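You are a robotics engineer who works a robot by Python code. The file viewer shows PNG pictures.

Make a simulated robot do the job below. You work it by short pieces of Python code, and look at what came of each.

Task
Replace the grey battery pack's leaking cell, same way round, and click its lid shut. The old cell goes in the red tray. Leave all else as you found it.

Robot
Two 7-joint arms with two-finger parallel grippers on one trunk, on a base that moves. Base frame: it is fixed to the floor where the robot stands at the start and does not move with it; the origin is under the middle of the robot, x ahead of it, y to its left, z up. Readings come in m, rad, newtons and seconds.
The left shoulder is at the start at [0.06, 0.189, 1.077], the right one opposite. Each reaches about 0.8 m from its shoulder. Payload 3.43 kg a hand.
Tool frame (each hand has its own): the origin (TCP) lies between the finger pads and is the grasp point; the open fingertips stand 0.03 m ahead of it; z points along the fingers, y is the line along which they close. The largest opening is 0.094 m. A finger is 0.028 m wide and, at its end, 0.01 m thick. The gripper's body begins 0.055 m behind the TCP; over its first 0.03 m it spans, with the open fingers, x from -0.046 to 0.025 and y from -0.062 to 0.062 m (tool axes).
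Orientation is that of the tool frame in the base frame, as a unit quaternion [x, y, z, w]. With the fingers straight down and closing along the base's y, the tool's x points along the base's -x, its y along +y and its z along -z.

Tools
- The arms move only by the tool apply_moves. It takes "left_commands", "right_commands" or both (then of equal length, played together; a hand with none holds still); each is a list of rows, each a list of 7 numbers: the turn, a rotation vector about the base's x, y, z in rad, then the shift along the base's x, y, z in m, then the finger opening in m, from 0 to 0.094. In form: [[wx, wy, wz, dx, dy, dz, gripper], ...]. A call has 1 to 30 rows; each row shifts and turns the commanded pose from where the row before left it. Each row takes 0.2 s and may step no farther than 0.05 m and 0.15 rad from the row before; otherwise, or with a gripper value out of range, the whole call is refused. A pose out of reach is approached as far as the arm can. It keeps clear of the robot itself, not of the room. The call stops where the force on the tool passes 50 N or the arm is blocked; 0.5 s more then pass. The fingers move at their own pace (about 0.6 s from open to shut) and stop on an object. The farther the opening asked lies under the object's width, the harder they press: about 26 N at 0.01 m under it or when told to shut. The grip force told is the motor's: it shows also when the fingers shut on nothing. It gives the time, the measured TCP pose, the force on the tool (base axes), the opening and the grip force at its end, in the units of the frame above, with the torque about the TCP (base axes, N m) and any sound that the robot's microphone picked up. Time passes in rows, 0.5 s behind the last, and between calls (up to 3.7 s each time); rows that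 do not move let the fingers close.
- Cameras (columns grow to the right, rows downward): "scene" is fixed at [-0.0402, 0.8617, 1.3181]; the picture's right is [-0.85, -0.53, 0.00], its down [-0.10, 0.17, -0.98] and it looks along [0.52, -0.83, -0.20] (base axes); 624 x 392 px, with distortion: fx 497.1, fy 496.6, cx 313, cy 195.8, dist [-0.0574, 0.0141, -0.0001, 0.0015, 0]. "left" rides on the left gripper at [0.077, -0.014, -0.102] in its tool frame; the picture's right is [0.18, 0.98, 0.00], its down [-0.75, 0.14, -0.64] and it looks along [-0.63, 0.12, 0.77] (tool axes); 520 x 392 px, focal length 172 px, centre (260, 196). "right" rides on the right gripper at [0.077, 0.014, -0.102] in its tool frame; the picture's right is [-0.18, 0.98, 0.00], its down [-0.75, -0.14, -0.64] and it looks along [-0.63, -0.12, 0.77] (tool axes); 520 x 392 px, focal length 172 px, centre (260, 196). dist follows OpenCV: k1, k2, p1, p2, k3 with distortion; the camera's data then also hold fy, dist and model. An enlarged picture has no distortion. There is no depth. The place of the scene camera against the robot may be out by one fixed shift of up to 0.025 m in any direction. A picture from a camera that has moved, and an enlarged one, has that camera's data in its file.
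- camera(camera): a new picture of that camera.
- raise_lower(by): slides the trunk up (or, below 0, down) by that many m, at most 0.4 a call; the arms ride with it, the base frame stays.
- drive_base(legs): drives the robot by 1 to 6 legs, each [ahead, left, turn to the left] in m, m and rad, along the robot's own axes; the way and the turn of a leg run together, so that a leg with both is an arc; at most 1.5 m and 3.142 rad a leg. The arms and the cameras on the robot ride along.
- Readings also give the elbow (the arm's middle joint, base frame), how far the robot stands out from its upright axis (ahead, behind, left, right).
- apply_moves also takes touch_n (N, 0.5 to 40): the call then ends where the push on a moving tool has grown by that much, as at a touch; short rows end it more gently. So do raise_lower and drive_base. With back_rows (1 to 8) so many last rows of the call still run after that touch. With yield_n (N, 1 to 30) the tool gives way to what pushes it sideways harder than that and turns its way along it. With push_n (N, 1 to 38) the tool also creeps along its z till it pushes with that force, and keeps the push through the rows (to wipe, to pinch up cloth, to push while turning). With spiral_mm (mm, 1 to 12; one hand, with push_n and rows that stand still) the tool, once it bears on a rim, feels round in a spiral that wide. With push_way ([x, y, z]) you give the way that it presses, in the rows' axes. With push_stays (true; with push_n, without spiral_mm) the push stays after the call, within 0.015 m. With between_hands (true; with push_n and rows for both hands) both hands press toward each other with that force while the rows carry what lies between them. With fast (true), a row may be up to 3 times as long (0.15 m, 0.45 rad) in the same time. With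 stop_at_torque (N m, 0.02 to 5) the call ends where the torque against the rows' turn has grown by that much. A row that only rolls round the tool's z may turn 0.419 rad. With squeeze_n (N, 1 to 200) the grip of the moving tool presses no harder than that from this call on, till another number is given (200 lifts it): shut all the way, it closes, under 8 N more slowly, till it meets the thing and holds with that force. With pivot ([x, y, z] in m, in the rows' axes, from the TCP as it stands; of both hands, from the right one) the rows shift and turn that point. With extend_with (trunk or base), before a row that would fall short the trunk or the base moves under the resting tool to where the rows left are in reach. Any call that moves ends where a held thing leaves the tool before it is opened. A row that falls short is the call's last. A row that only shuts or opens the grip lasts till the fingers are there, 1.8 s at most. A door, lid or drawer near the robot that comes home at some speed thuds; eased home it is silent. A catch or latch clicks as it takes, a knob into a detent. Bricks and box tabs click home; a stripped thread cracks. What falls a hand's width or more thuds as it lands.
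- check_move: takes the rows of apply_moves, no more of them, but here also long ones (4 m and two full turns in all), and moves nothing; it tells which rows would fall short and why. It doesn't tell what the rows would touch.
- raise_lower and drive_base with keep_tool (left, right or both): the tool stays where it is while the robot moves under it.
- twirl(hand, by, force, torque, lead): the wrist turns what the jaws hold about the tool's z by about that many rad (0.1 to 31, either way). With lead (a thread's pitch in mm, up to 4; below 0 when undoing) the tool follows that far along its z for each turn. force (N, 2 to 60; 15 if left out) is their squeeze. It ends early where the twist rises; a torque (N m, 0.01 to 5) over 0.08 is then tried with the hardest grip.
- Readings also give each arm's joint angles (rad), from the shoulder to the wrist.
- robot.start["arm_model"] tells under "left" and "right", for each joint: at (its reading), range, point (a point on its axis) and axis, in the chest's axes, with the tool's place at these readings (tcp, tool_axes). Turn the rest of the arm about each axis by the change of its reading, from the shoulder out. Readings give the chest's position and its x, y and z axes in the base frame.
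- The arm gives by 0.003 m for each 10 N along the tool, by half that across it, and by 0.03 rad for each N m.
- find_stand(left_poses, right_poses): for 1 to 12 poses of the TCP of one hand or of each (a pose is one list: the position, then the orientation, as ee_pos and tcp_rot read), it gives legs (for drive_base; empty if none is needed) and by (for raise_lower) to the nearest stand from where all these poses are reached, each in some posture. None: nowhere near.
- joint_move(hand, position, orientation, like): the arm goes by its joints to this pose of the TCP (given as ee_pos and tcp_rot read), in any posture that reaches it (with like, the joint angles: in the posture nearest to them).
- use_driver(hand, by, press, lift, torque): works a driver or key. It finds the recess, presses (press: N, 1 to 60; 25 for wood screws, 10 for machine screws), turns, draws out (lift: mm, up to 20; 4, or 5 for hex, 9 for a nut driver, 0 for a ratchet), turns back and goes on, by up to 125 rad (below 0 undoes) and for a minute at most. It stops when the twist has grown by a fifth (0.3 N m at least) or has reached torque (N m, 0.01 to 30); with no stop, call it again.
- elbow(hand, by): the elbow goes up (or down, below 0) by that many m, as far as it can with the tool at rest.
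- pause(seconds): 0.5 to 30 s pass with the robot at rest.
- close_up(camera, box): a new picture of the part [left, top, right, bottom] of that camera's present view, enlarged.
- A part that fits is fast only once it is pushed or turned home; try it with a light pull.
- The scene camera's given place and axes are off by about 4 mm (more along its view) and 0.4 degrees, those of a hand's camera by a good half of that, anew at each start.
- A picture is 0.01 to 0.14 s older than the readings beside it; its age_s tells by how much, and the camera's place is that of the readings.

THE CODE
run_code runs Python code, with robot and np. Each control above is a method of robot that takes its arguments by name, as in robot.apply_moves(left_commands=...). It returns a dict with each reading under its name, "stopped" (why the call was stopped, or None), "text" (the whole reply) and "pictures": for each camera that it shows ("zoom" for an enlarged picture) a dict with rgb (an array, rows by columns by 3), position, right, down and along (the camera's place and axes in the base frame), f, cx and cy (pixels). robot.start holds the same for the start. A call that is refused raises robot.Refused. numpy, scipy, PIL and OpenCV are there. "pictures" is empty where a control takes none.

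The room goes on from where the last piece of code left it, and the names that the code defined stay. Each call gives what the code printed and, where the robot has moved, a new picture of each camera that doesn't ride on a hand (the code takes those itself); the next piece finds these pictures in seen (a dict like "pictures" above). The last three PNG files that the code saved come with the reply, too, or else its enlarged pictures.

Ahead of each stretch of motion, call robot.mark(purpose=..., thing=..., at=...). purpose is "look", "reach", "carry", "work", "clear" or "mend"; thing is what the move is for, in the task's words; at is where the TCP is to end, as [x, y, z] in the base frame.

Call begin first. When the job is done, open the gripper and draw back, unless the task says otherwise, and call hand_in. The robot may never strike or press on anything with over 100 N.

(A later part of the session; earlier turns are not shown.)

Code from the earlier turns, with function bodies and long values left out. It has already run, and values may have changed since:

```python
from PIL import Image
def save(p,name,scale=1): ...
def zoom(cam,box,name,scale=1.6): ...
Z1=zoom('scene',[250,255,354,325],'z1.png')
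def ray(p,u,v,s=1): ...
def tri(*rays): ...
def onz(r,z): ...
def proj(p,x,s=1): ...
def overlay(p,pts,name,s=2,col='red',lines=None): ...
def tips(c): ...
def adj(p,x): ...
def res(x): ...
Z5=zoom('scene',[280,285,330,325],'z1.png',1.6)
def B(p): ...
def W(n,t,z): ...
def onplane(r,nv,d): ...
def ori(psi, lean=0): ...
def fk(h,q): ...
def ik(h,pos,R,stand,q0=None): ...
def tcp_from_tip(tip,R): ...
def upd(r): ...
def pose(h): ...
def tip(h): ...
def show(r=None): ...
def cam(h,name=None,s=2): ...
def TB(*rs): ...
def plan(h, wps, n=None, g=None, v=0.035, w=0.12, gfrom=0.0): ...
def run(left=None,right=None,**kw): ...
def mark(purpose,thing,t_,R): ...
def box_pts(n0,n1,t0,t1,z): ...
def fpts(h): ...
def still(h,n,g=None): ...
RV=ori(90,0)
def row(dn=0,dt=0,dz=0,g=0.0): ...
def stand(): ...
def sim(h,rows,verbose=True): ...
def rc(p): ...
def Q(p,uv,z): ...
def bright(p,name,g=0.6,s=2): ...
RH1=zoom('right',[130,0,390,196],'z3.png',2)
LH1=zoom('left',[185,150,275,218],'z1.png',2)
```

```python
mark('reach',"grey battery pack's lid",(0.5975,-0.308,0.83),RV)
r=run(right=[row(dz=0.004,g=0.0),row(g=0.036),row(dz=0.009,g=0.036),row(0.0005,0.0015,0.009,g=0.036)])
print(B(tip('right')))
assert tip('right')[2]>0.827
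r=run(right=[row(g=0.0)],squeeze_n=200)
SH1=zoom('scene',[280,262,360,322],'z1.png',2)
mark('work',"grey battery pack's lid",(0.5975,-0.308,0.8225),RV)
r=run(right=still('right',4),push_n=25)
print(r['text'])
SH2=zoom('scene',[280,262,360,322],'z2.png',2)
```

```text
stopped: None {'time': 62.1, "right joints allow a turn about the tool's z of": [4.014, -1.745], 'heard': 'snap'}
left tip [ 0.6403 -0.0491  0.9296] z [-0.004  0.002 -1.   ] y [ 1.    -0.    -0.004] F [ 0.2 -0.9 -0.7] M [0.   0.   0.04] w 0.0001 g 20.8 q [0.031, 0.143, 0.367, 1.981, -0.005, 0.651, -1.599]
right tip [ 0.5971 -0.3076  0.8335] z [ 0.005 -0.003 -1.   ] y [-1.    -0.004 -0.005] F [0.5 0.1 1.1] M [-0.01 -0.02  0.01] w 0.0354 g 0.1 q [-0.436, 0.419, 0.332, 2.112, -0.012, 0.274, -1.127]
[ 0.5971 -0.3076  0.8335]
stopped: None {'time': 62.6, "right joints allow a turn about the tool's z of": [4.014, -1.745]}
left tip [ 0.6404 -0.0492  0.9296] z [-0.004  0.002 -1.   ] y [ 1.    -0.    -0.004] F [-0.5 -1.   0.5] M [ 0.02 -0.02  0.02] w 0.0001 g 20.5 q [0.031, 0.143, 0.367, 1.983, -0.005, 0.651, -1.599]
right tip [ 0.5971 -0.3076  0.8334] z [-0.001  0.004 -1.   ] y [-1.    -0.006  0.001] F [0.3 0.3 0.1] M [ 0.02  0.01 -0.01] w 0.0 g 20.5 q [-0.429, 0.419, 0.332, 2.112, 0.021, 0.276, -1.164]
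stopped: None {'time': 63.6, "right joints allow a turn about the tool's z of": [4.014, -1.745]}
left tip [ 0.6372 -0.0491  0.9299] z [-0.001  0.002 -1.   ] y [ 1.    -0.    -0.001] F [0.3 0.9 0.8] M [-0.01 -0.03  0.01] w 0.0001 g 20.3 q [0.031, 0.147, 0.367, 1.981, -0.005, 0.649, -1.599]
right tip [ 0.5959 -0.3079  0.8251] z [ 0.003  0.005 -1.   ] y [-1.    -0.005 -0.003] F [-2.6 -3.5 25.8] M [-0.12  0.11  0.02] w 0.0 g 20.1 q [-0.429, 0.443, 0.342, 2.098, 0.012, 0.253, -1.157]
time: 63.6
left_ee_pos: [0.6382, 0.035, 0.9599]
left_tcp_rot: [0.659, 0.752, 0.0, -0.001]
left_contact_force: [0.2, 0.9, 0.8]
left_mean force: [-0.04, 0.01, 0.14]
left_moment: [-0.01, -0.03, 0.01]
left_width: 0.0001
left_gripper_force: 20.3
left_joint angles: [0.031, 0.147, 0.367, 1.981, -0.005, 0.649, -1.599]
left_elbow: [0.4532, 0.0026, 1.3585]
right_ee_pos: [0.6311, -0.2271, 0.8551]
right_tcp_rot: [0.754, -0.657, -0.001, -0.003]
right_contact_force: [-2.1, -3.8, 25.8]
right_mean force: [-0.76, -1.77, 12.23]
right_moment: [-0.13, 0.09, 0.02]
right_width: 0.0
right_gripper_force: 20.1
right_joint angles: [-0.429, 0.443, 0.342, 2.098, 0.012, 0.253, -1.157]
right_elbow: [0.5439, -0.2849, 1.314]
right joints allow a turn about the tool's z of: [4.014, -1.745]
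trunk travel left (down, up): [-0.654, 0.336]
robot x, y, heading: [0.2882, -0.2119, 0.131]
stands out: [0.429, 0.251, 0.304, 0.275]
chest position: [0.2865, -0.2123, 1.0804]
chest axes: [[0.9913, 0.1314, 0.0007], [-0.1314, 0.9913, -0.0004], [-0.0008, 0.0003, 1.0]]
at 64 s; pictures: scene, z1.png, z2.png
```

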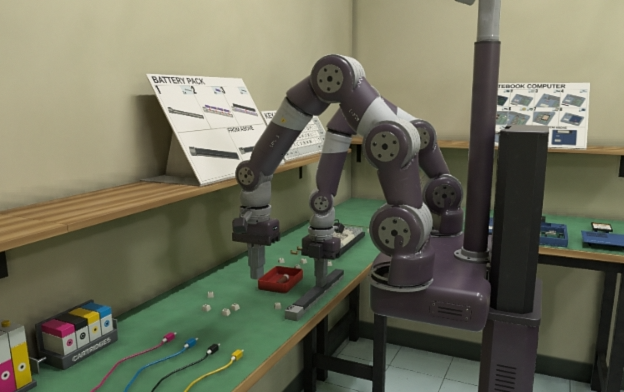

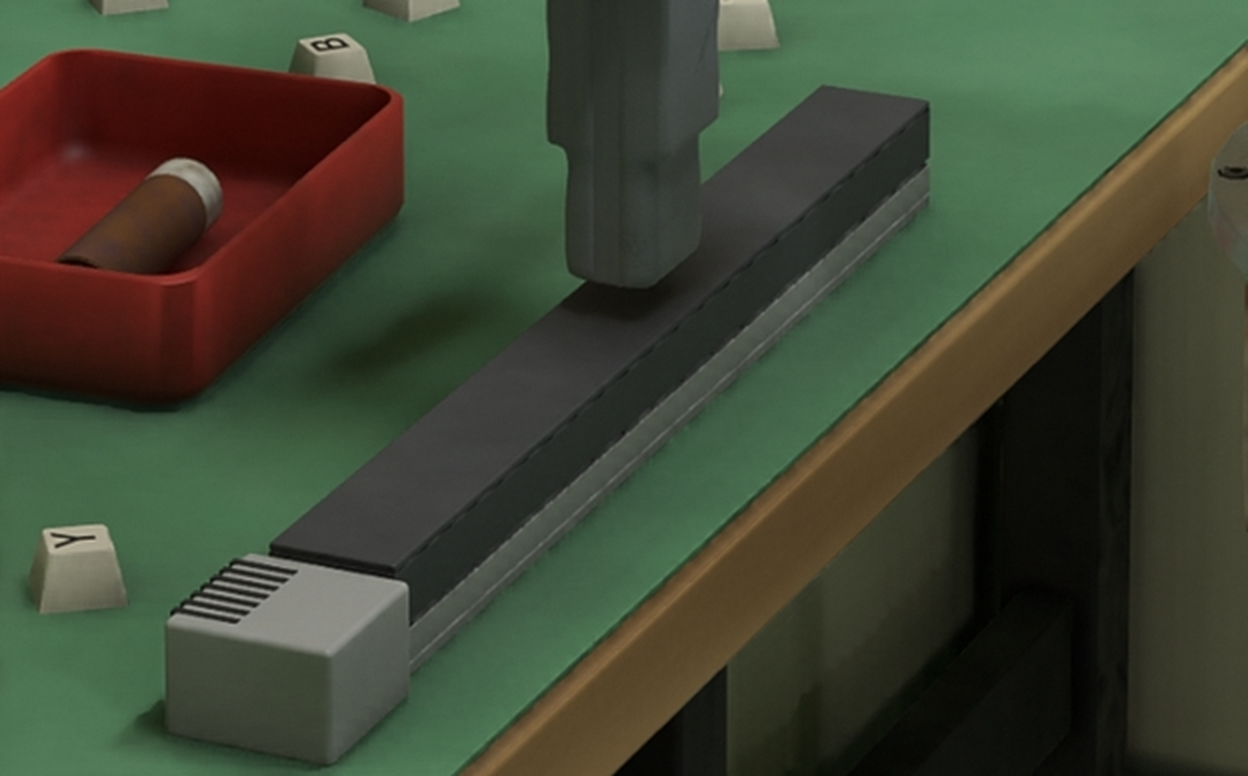

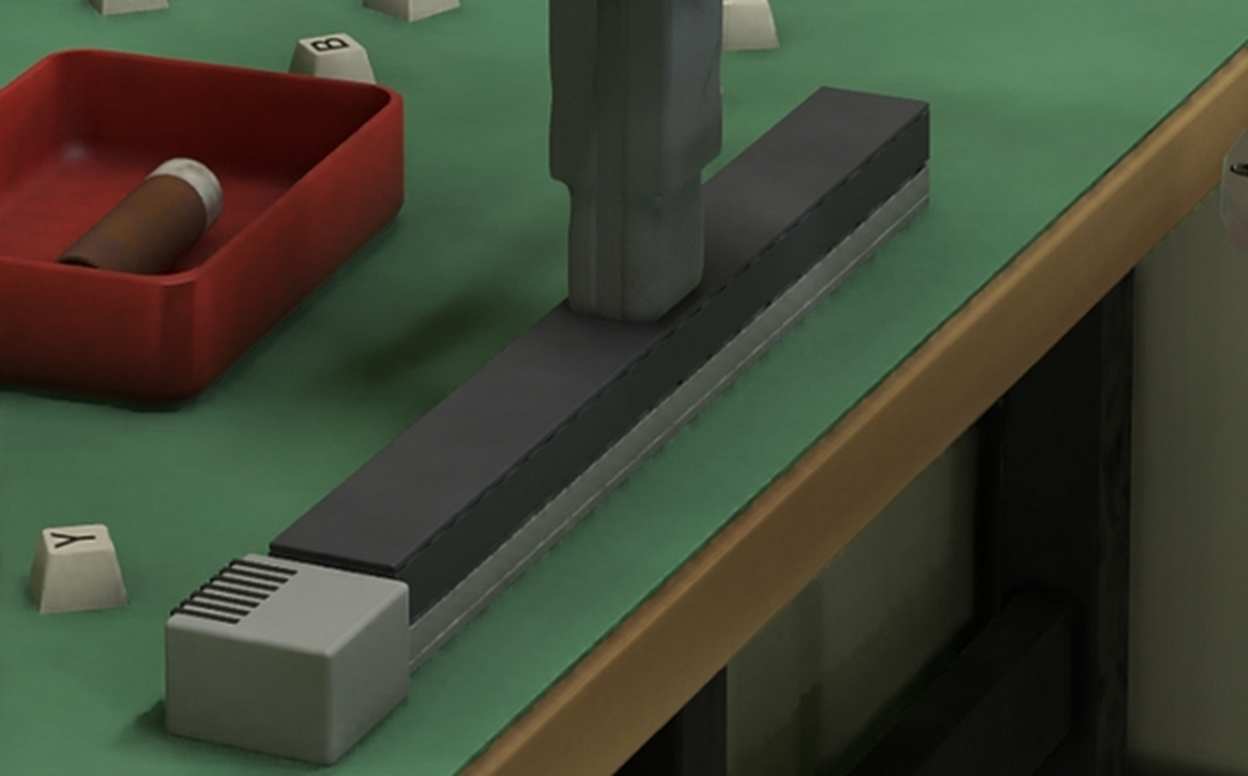

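```python
Z1n=zoom('scene',[250,255,354,325],'t.png');Z5n=zoom('scene',[280,285,330,325],'t.png')
def side(ps,box,name,s=5,g=0.7):
    ims=[]
    for p in ps:
        a=(255*(np.asarray(p['rgb'])/255.)**g).astype(np.uint8)
        ims.append(np.asarray(Image.fromarray(a).crop(box).resize(((box[2]-box[0])*s,(box[3]-box[1])*s),Image.LANCZOS)))
    Image.fromarray(np.hstack(ims)).save(name)
side([Z5,Z5n],(175,160,335,300),'c1.png',4);side([Z1,Z1n],(475,65,560,150),'c2.png',7)
LH2=zoom('left',[185,150,275,218],'z1.png',2);bright(LH2,'z1.png')
```

```text
at 64 s; pictures: c1.png, c2.png, z1.png
```

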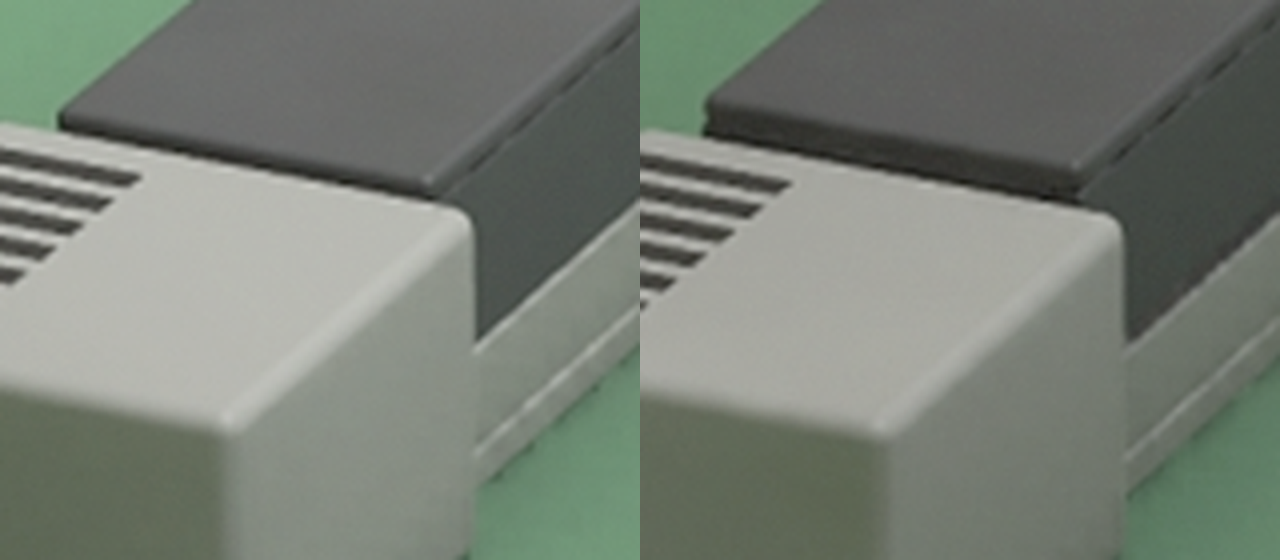

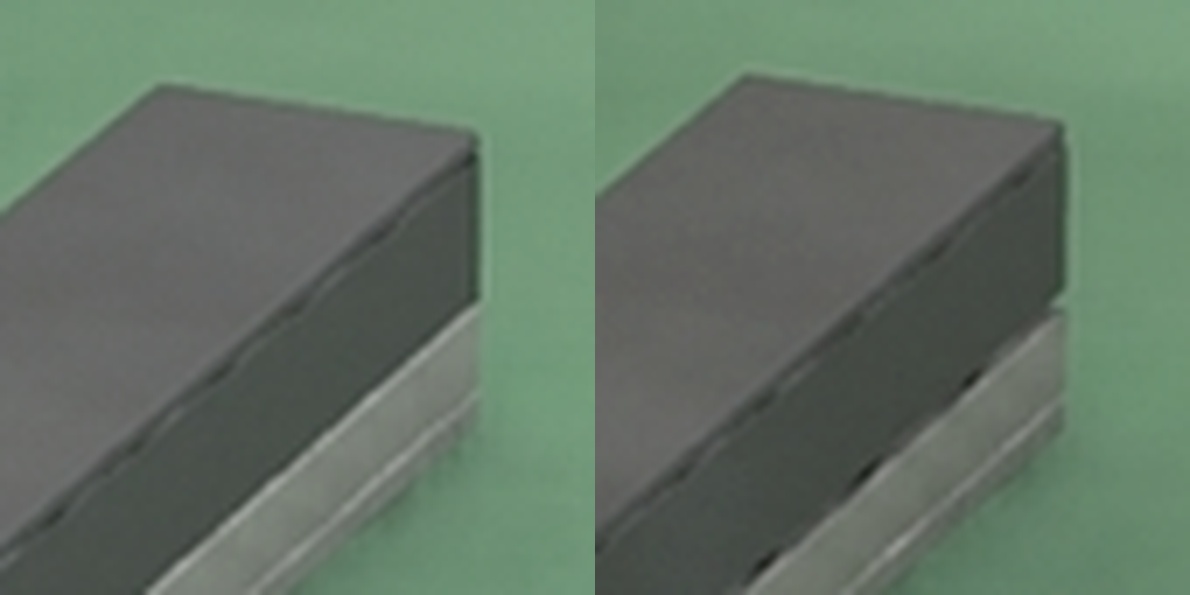

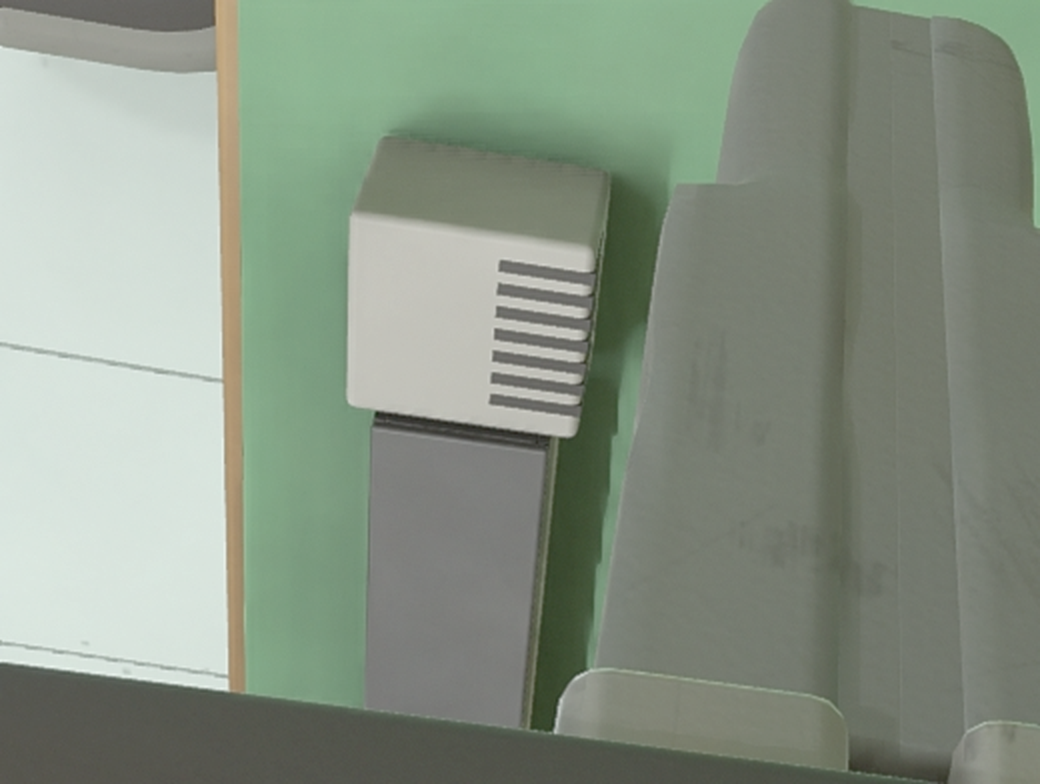

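```python
r=run(right=still('right',5),push_n=38)
print(r['text'])
def cmp():
    Z1n=zoom('scene',[250,255,354,325],'t.png');Z5n=zoom('scene',[280,285,330,325],'t.png')
    side([Z5,Z5n],(175,160,335,300),'c1.png',4);side([Z1,Z1n],(475,65,560,150),'c2.png',7)
    return Z1n,Z5n
C38=cmp()
```

```text
stopped: None {'time': 64.8, "right joints allow a turn about the tool's z of": [4.014, -1.745]}
left tip [ 0.6368 -0.049   0.9303] z [ 0.002  0.001 -1.   ] y [ 1.    -0.002  0.002] F [ 0.2 -0.5  0.2] M [ 0.02 -0.02 -0.01] w 0.0001 g 20.0 q [0.031, 0.147, 0.367, 1.981, -0.005, 0.651, -1.599]
right tip [ 0.5959 -0.3078  0.8249] z [ 0.007  0.004 -1.   ] y [-1.    -0.003 -0.007] F [-2.  -3.8 41.6] M [-0.15  0.06  0.  ] w 0.0 g 20.6 q [-0.429, 0.443, 0.344, 2.098, 0.009, 0.248, -1.154]
time: 64.8
left_ee_pos: [0.6377, 0.0351, 0.9603]
left_tcp_rot: [0.66, 0.752, 0.001, 0.0]
left_contact_force: [0.3, -0.5, 0.2]
left_mean force: [-0.22, -0.05, -0.28]
left_moment: [0.02, -0.02, -0.01]
left_width: 0.0001
left_gripper_force: 20.0
left_joint angles: [0.031, 0.147, 0.367, 1.981, -0.005, 0.651, -1.599]
left_elbow: [0.4532, 0.0026, 1.3585]
right_ee_pos: [0.631, -0.227, 0.8549]
right_tcp_rot: [0.753, -0.658, 0.001, -0.004]
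right_contact_force: [-1.5, -4.0, 41.6]
right_mean force: [-1.67, -2.94, 34.61]
right_moment: [-0.16, 0.04, 0.0]
right_width: 0.0
right_gripper_force: 20.6
right_joint angles: [-0.429, 0.443, 0.344, 2.098, 0.009, 0.248, -1.154]
right_elbow: [0.5478, -0.2822, 1.3115]
right joints allow a turn about the tool's z of: [4.014, -1.745]
trunk travel left (down, up): [-0.654, 0.336]
robot x, y, heading: [0.2882, -0.2119, 0.133]
stands out: [0.428, 0.251, 0.304, 0.275]
chest position: [0.2854, -0.2113, 1.0819]
chest axes: [[0.9913, 0.1315, 0.0014], [-0.1315, 0.9913, -0.0004], [-0.0014, 0.0003, 1.0]]
at 65 s; pictures: scene, t.png, c1.png, c2.png
```

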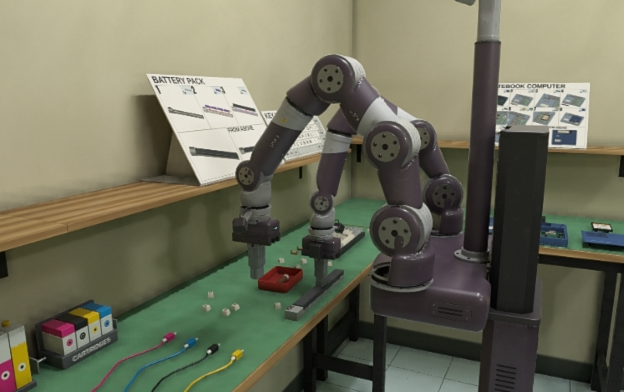

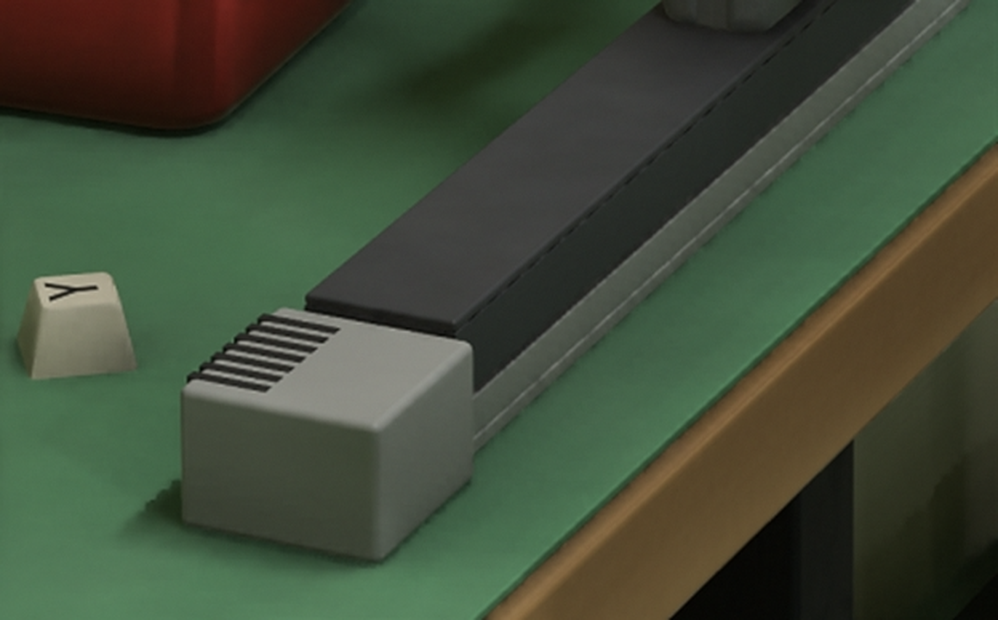

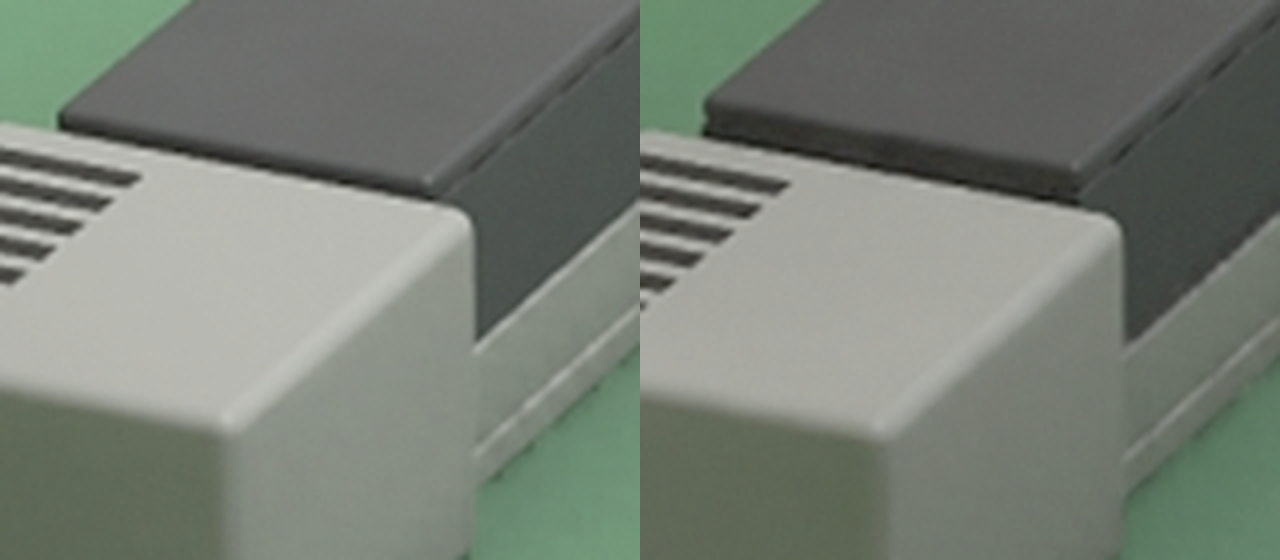

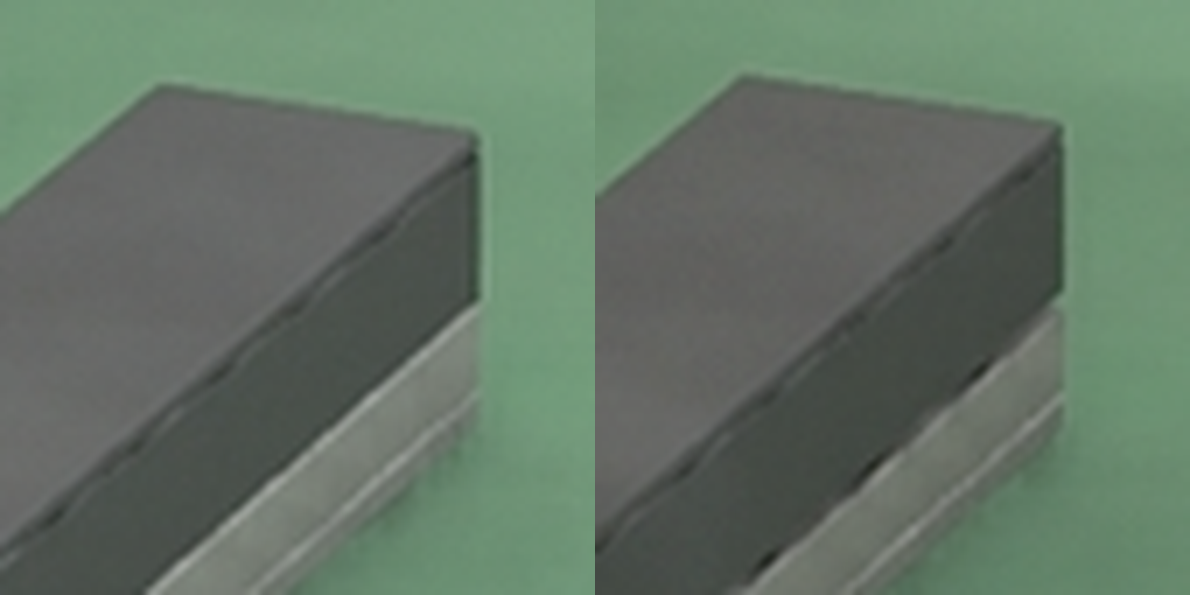

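```python
mark('work',"grey battery pack's lid",(0.597,-0.415,0.8235),RV)
r=run(right=[row(dz=0.014),row(0.0005,-0.012,0.008),row(0.0005,-0.04,0),row(0,-0.04,0),row(0,-0.015,0)])
r=run(right=still('right',5),push_n=22)
print({k:v for k,v in r.items() if 'heard' in k or 'mean' in k})
Cf=cmp()
```

```text
stopped: None {'time': 66.3, "right joints allow a turn about the tool's z of": [4.538, -1.396]}
left tip [ 0.6391 -0.0494  0.9305] z [-0.004  0.002 -1.   ] y [ 1.    -0.    -0.004] F [ 0.5 -0.6 -0.3] M [ 0.01 -0.02  0.02] w 0.0001 g 20.6 q [0.031, 0.143, 0.365, 1.981, -0.005, 0.653, -1.599]
right tip [ 0.6003 -0.4141  0.8332] z [ 0.001  0.011 -1.   ] y [-1.    -0.003 -0.001] F [-0.1 -0.2  0.5] M [0.01 0.03 0.01] w 0.0 g 20.4 q [-0.075, 0.358, 0.377, 2.18, 0.044, 0.225, -1.541]
stopped: None {'time': 67.4, "right joints allow a turn about the tool's z of": [4.538, -1.396]}
left tip [ 0.639  -0.0492  0.9308] z [-0.001  0.002 -1.   ] y [ 1.    -0.    -0.001] F [-0.   0.5 -0.2] M [-0.01 -0.04  0.01] w 0.0001 g 20.8 q [0.031, 0.147, 0.367, 1.981, -0.005, 0.651, -1.599]
right tip [ 0.5991 -0.414   0.8244] z [ 0.005  0.004 -1.   ] y [-1.    -0.003 -0.005] F [-0.9 -1.4 22.5] M [0.01 0.07 0.02] w 0.0 g 20.6 q [-0.079, 0.384, 0.393, 2.166, 0.03, 0.195, -1.527]
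{'left_mean force': [-0.12, 0.23, -0.12], 'right_mean force': [-0.43, -0.36, 12.03]}
at 67 s; pictures: scene, t.png, c1.png, c2.png
```

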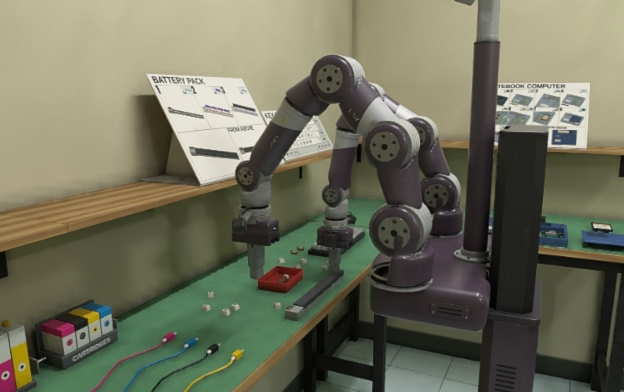

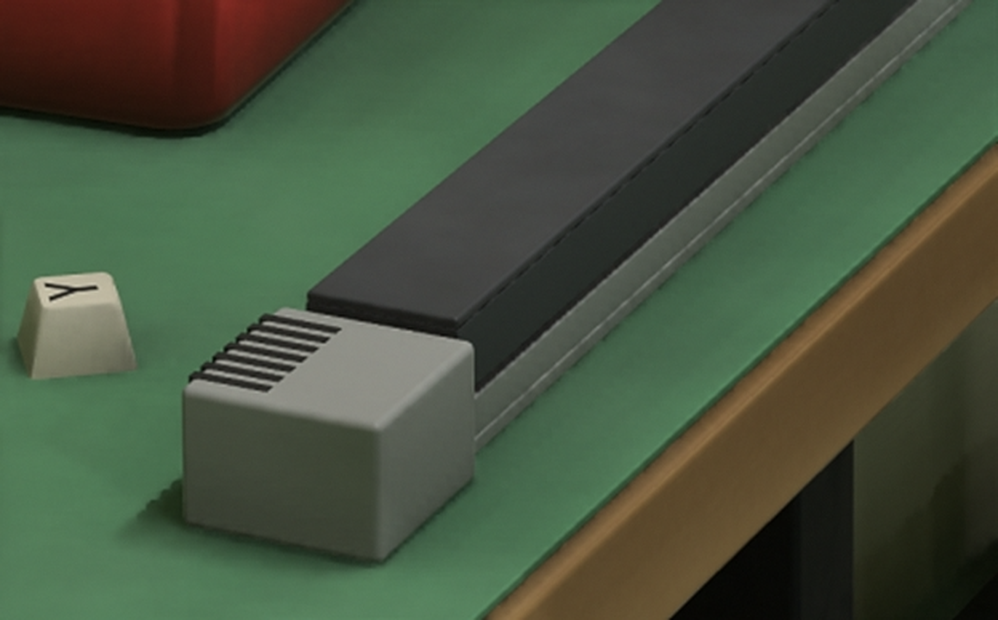

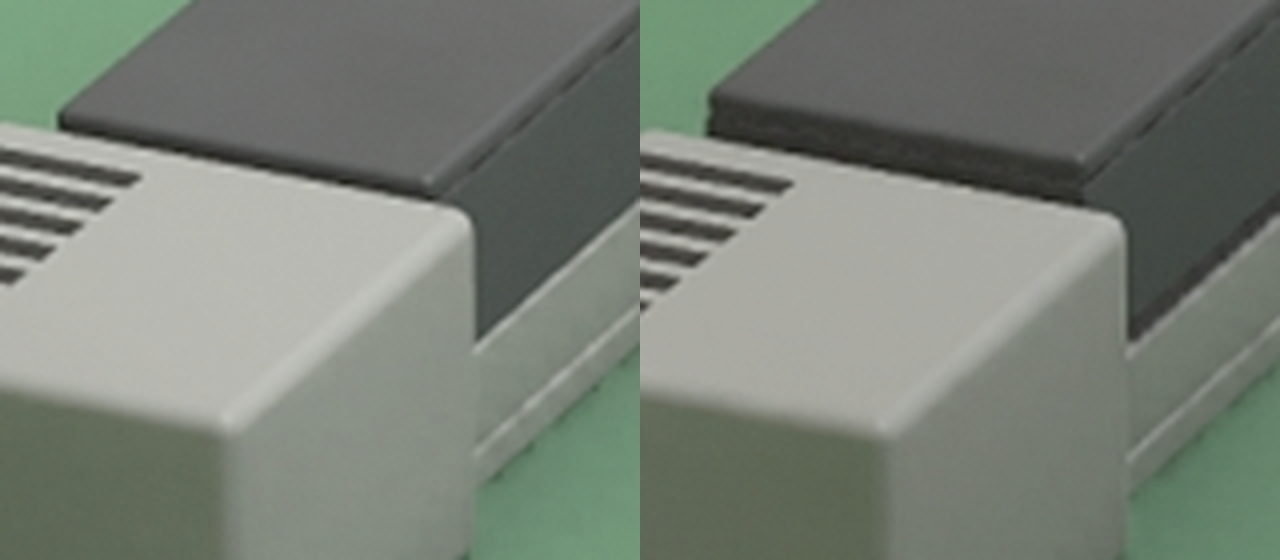

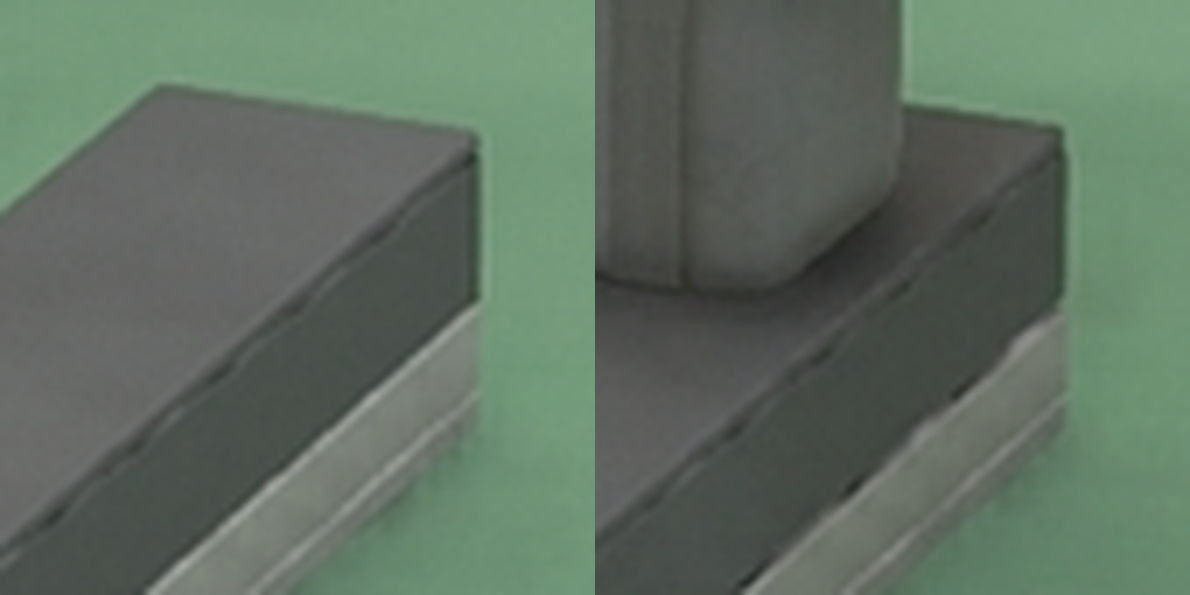

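```python
r=run(right=still('right',6),push_n=36)
print({k:v for k,v in r.items() if 'heard' in k or 'mean' in k})
Cf2=cmp()
```

```text
stopped: None {'time': 68.8, "right joints allow a turn about the tool's z of": [4.538, -1.396]}
left tip [ 0.6372 -0.0488  0.9309] z [-0.001  0.002 -1.   ] y [ 1.    -0.    -0.001] F [ 0.2 -0.5  0.4] M [ 0.04 -0.01 -0.04] w 0.0001 g 20.4 q [0.031, 0.145, 0.367, 1.981, -0.005, 0.651, -1.599]
right tip [ 0.5993 -0.4139  0.824 ] z [ 0.007  0.004 -1.   ] y [-1.    -0.005 -0.007] F [-1.9 -2.6 33.6] M [0.   0.09 0.07] w 0.0 g 20.4 q [-0.077, 0.386, 0.393, 2.164, 0.033, 0.192, -1.531]
{'left_mean force': [-0.14, 0.38, 0.12], 'right_mean force': [-1.92, -2.13, 33.2]}
at 69 s; pictures: scene, t.png, c1.png, c2.png
```

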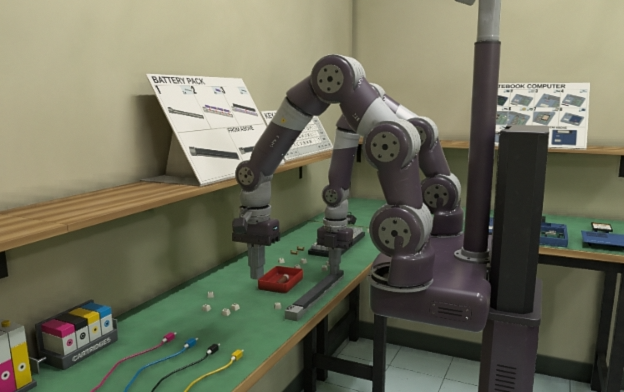

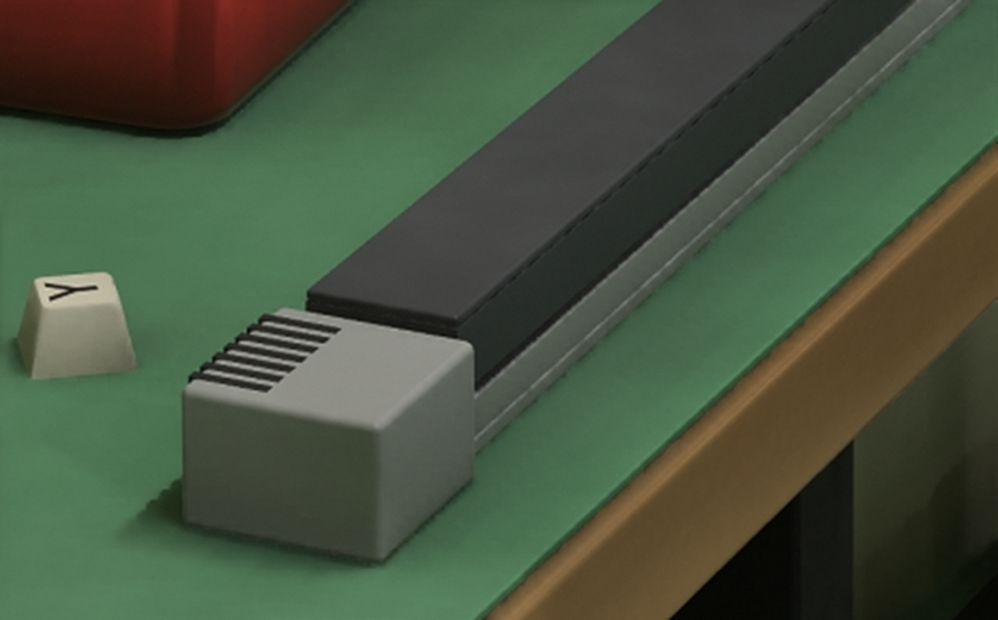

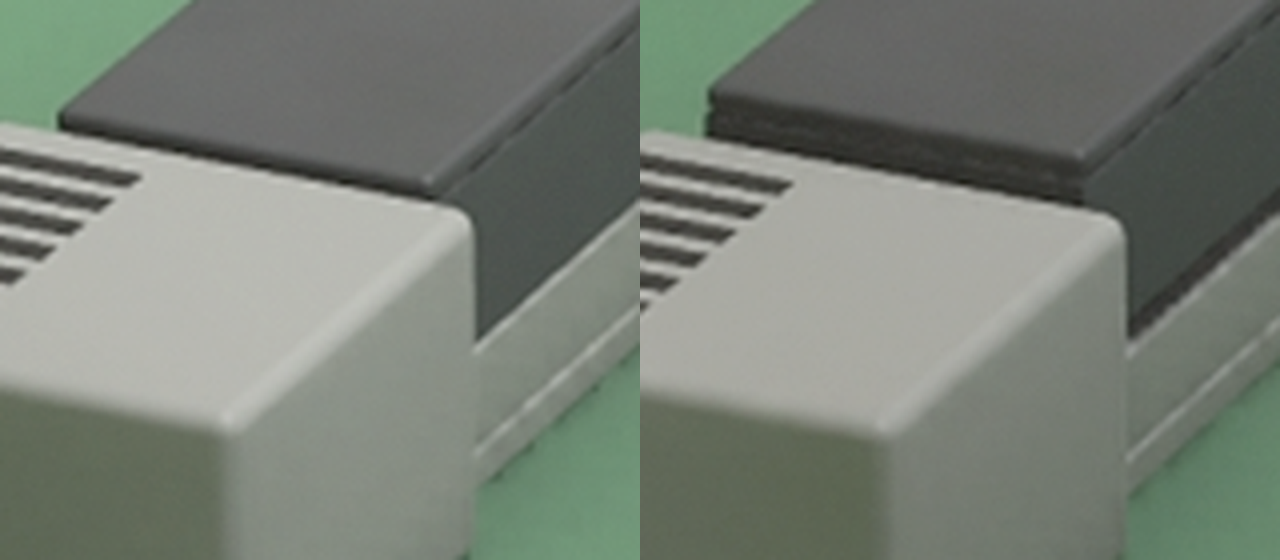

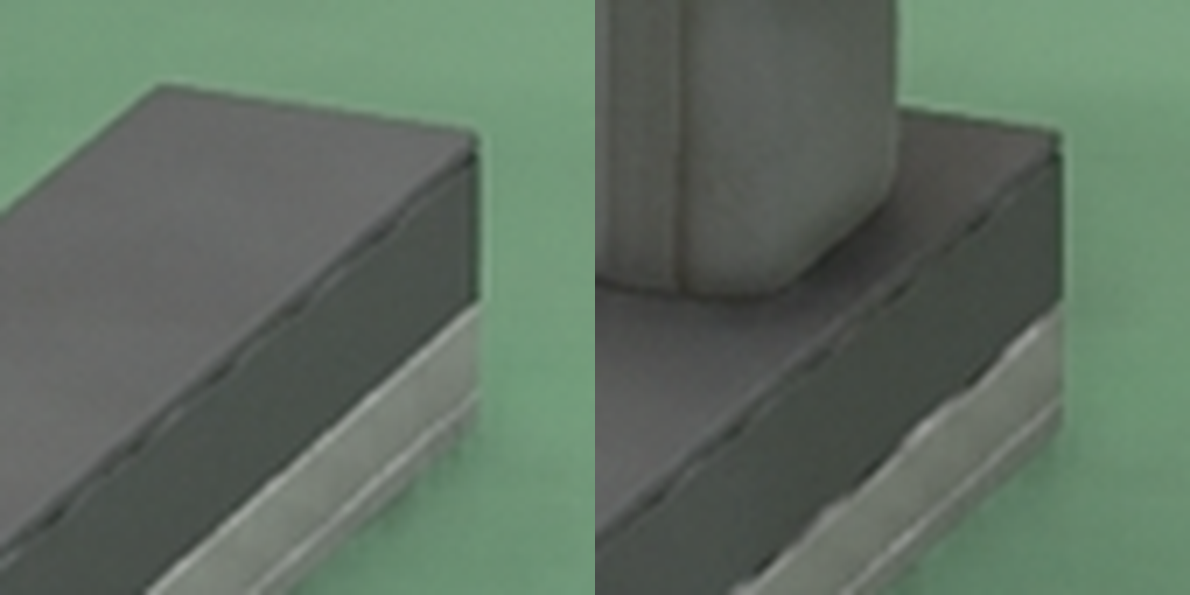

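```python
mark('work',"grey battery pack's lid",(0.5972,-0.303,0.8165),RV)
r=run(right=[row(dz=0.012),row(-0.001,0.012,0.008),row(-0.001,0.042,0,0.04),row(0,0.042,0,0.04),row(0,0.015,0,0.04)])
Cu=cmp()
side([Z5,Cu[1]],(175,160,335,300),'u1.png',4);side([Z1,Cu[0]],(475,65,560,150),'u2.png',7)
r=run(right=plan('right',[((0.5972,-0.303,0.816),RV)],n=3))
RJ=zoom('right',[195,95,335,200],'z1.png',2);bright(RJ,'z1.png')
```

```text
stopped: None {'time': 70.2, "right joints allow a turn about the tool's z of": [4.014, -1.745]}
left tip [ 0.6401 -0.0482  0.9309] z [-0.004  0.005 -1.   ] y [ 1.    -0.    -0.004] F [ 0.3  0.4 -0.4] M [-0.04  0.03  0.02] w 0.0001 g 21.0 q [0.03, 0.143, 0.365, 1.983, -0.005, 0.653, -1.599]
right tip [ 0.5981 -0.3019  0.8321] z [-0.001  0.002 -1.   ] y [-1.    -0.006  0.001] F [0.4 0.9 0.9] M [ 0.02  0.02 -0.04] w 0.0399 g 0.1 q [-0.45, 0.415, 0.353, 2.082, 0.003, 0.291, -1.131]
stopped: None {'time': 71.4, "right joints allow a turn about the tool's z of": [4.014, -1.745]}
left tip [ 0.6402 -0.0482  0.9307] z [-0.004  0.002 -1.   ] y [ 1.    -0.    -0.004] F [-0.8  0.4  0. ] M [-0.01  0.03  0.02] w 0.0001 g 20.3 q [0.031, 0.143, 0.367, 1.983, -0.005, 0.653, -1.599]
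right tip [ 0.5973 -0.3036  0.8162] z [ 0.008 -0.003 -1.   ] y [-1.     0.004 -0.008] F [-0.  -0.3 -0.1] M [-0.   -0.01 -0.02] w 0.0399 g 0.0 q [-0.449, 0.449, 0.379, 2.073, -0.017, 0.234, -1.1]
at 71 s; pictures: scene, u1.png, u2.png, z1.png
```

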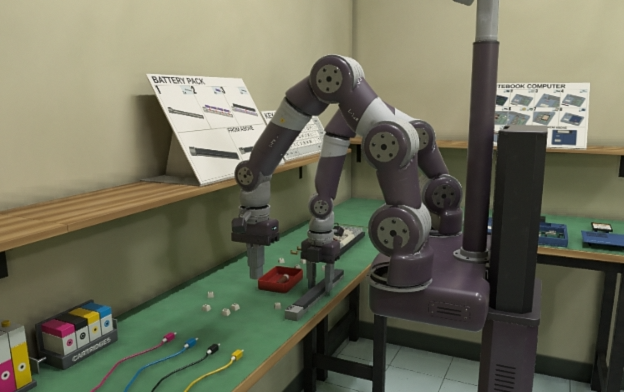

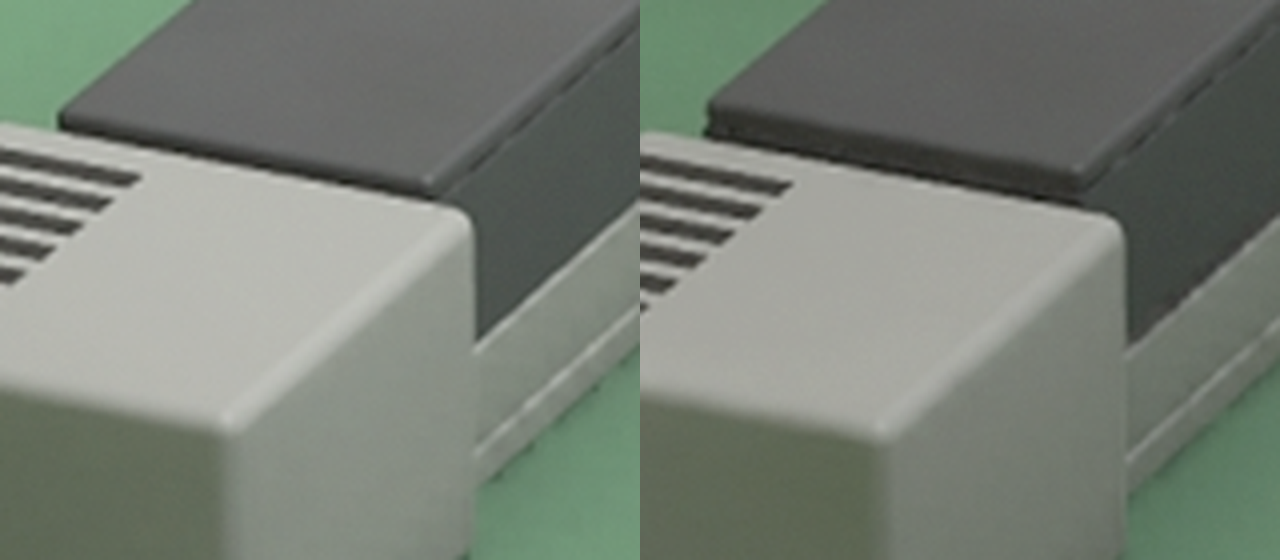

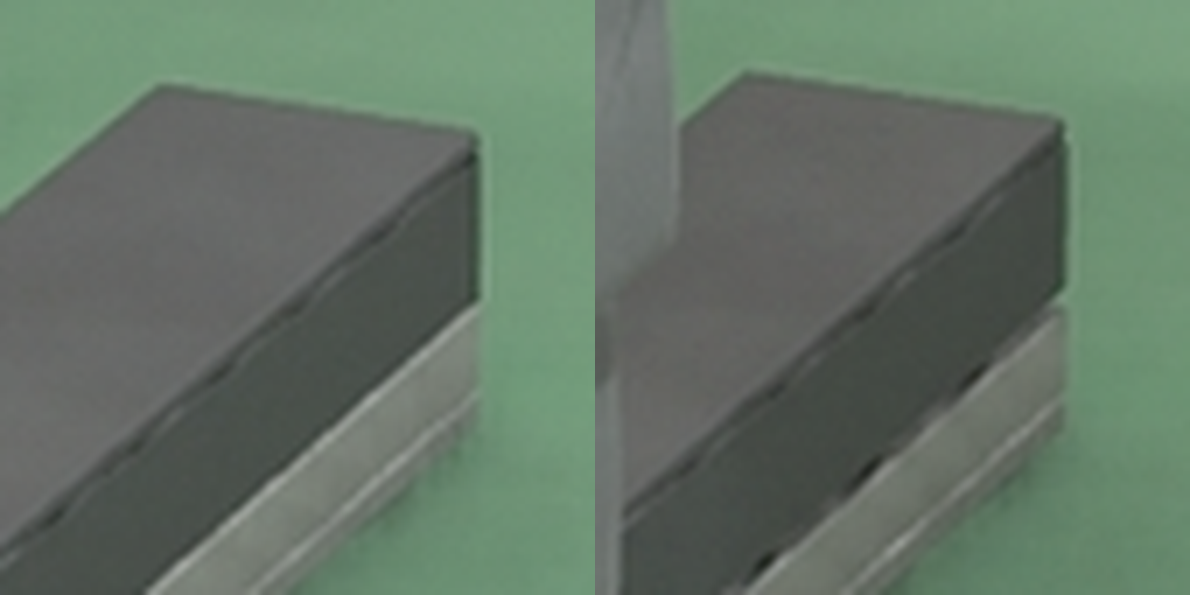

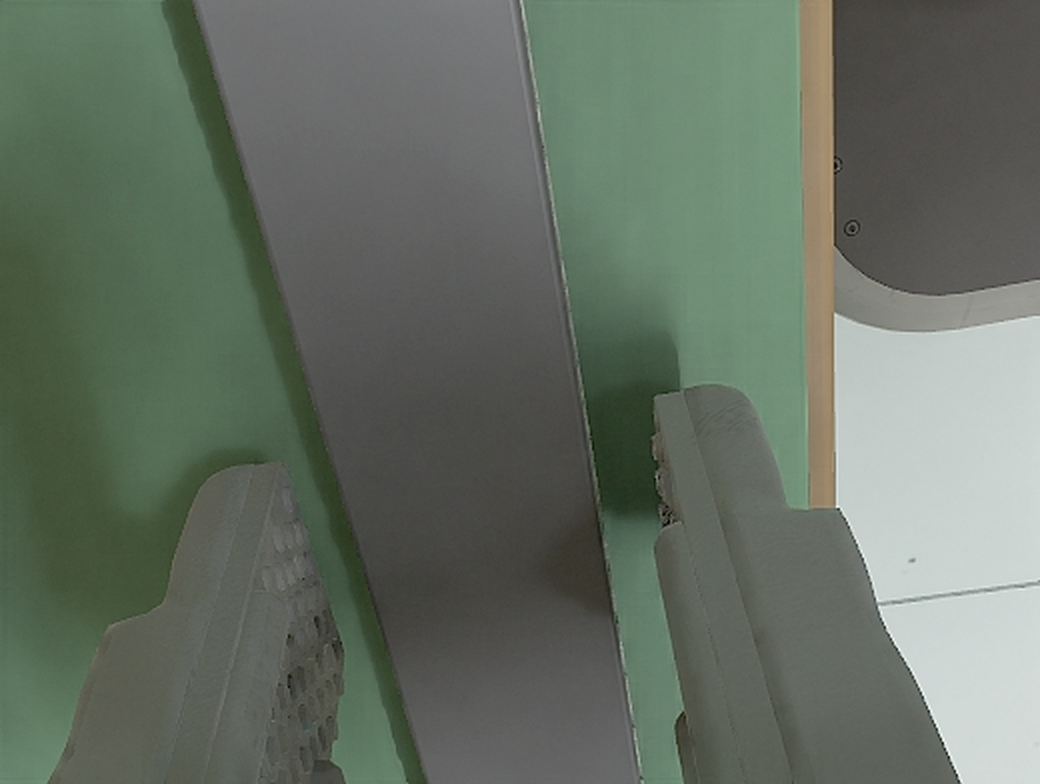

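```python
r=run(right=[row(g=0.0)],squeeze_n=7)
r=run(right=[row(dz=0.001)]*4+still('right',2),touch_n=5)
print({k:v for k,v in r.items() if 'heard' in k or 'mean' in k})
Cp=cmp()
```

```text
stopped: None {'time': 72.8, "right joints allow a turn about the tool's z of": [4.014, -1.745]}
left tip [ 0.6403 -0.0482  0.9306] z [-0.004  0.002 -1.   ] y [ 1.    -0.    -0.004] F [ 0.3 -0.4 -0.9] M [-0.01  0.01  0.01] w 0.0001 g 20.5 q [0.031, 0.143, 0.367, 1.983, -0.005, 0.651, -1.599]
right tip [ 0.597  -0.3036  0.8158] z [ 0.003 -0.003 -1.   ] y [-1.     0.003 -0.003] F [ 0.  -0.4 -0.6] M [-0.   -0.03  0.04] w 0.0269 g 4.5 q [-0.449, 0.45, 0.379, 2.072, -0.016, 0.237, -1.101]
stopped: None {'time': 74.2, "right joints allow a turn about the tool's z of": [4.014, -1.745]}
left tip [ 0.6403 -0.0482  0.9305] z [-0.004  0.002 -1.   ] y [ 1.    -0.    -0.004] F [ 0.7  0.7 -0.6] M [ 0.01  0.02 -0.01] w 0.0001 g 20.8 q [0.031, 0.143, 0.367, 1.983, -0.005, 0.651, -1.599]
right tip [ 0.5968 -0.3044  0.8173] z [ 0.003 -0.003 -1.   ] y [-1.     0.003 -0.003] F [-0.9  0.6 -3.1] M [-0.04 -0.01  0.01] w 0.0269 g 5.0 q [-0.449, 0.445, 0.375, 2.073, -0.019, 0.244, -1.098]
{'left_mean force': [0.05, 0.18, -0.02], 'right_mean force': [-0.28, 0.01, -2.53]}
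at 74 s; pictures: scene, t.png, c1.png, c2.png
```

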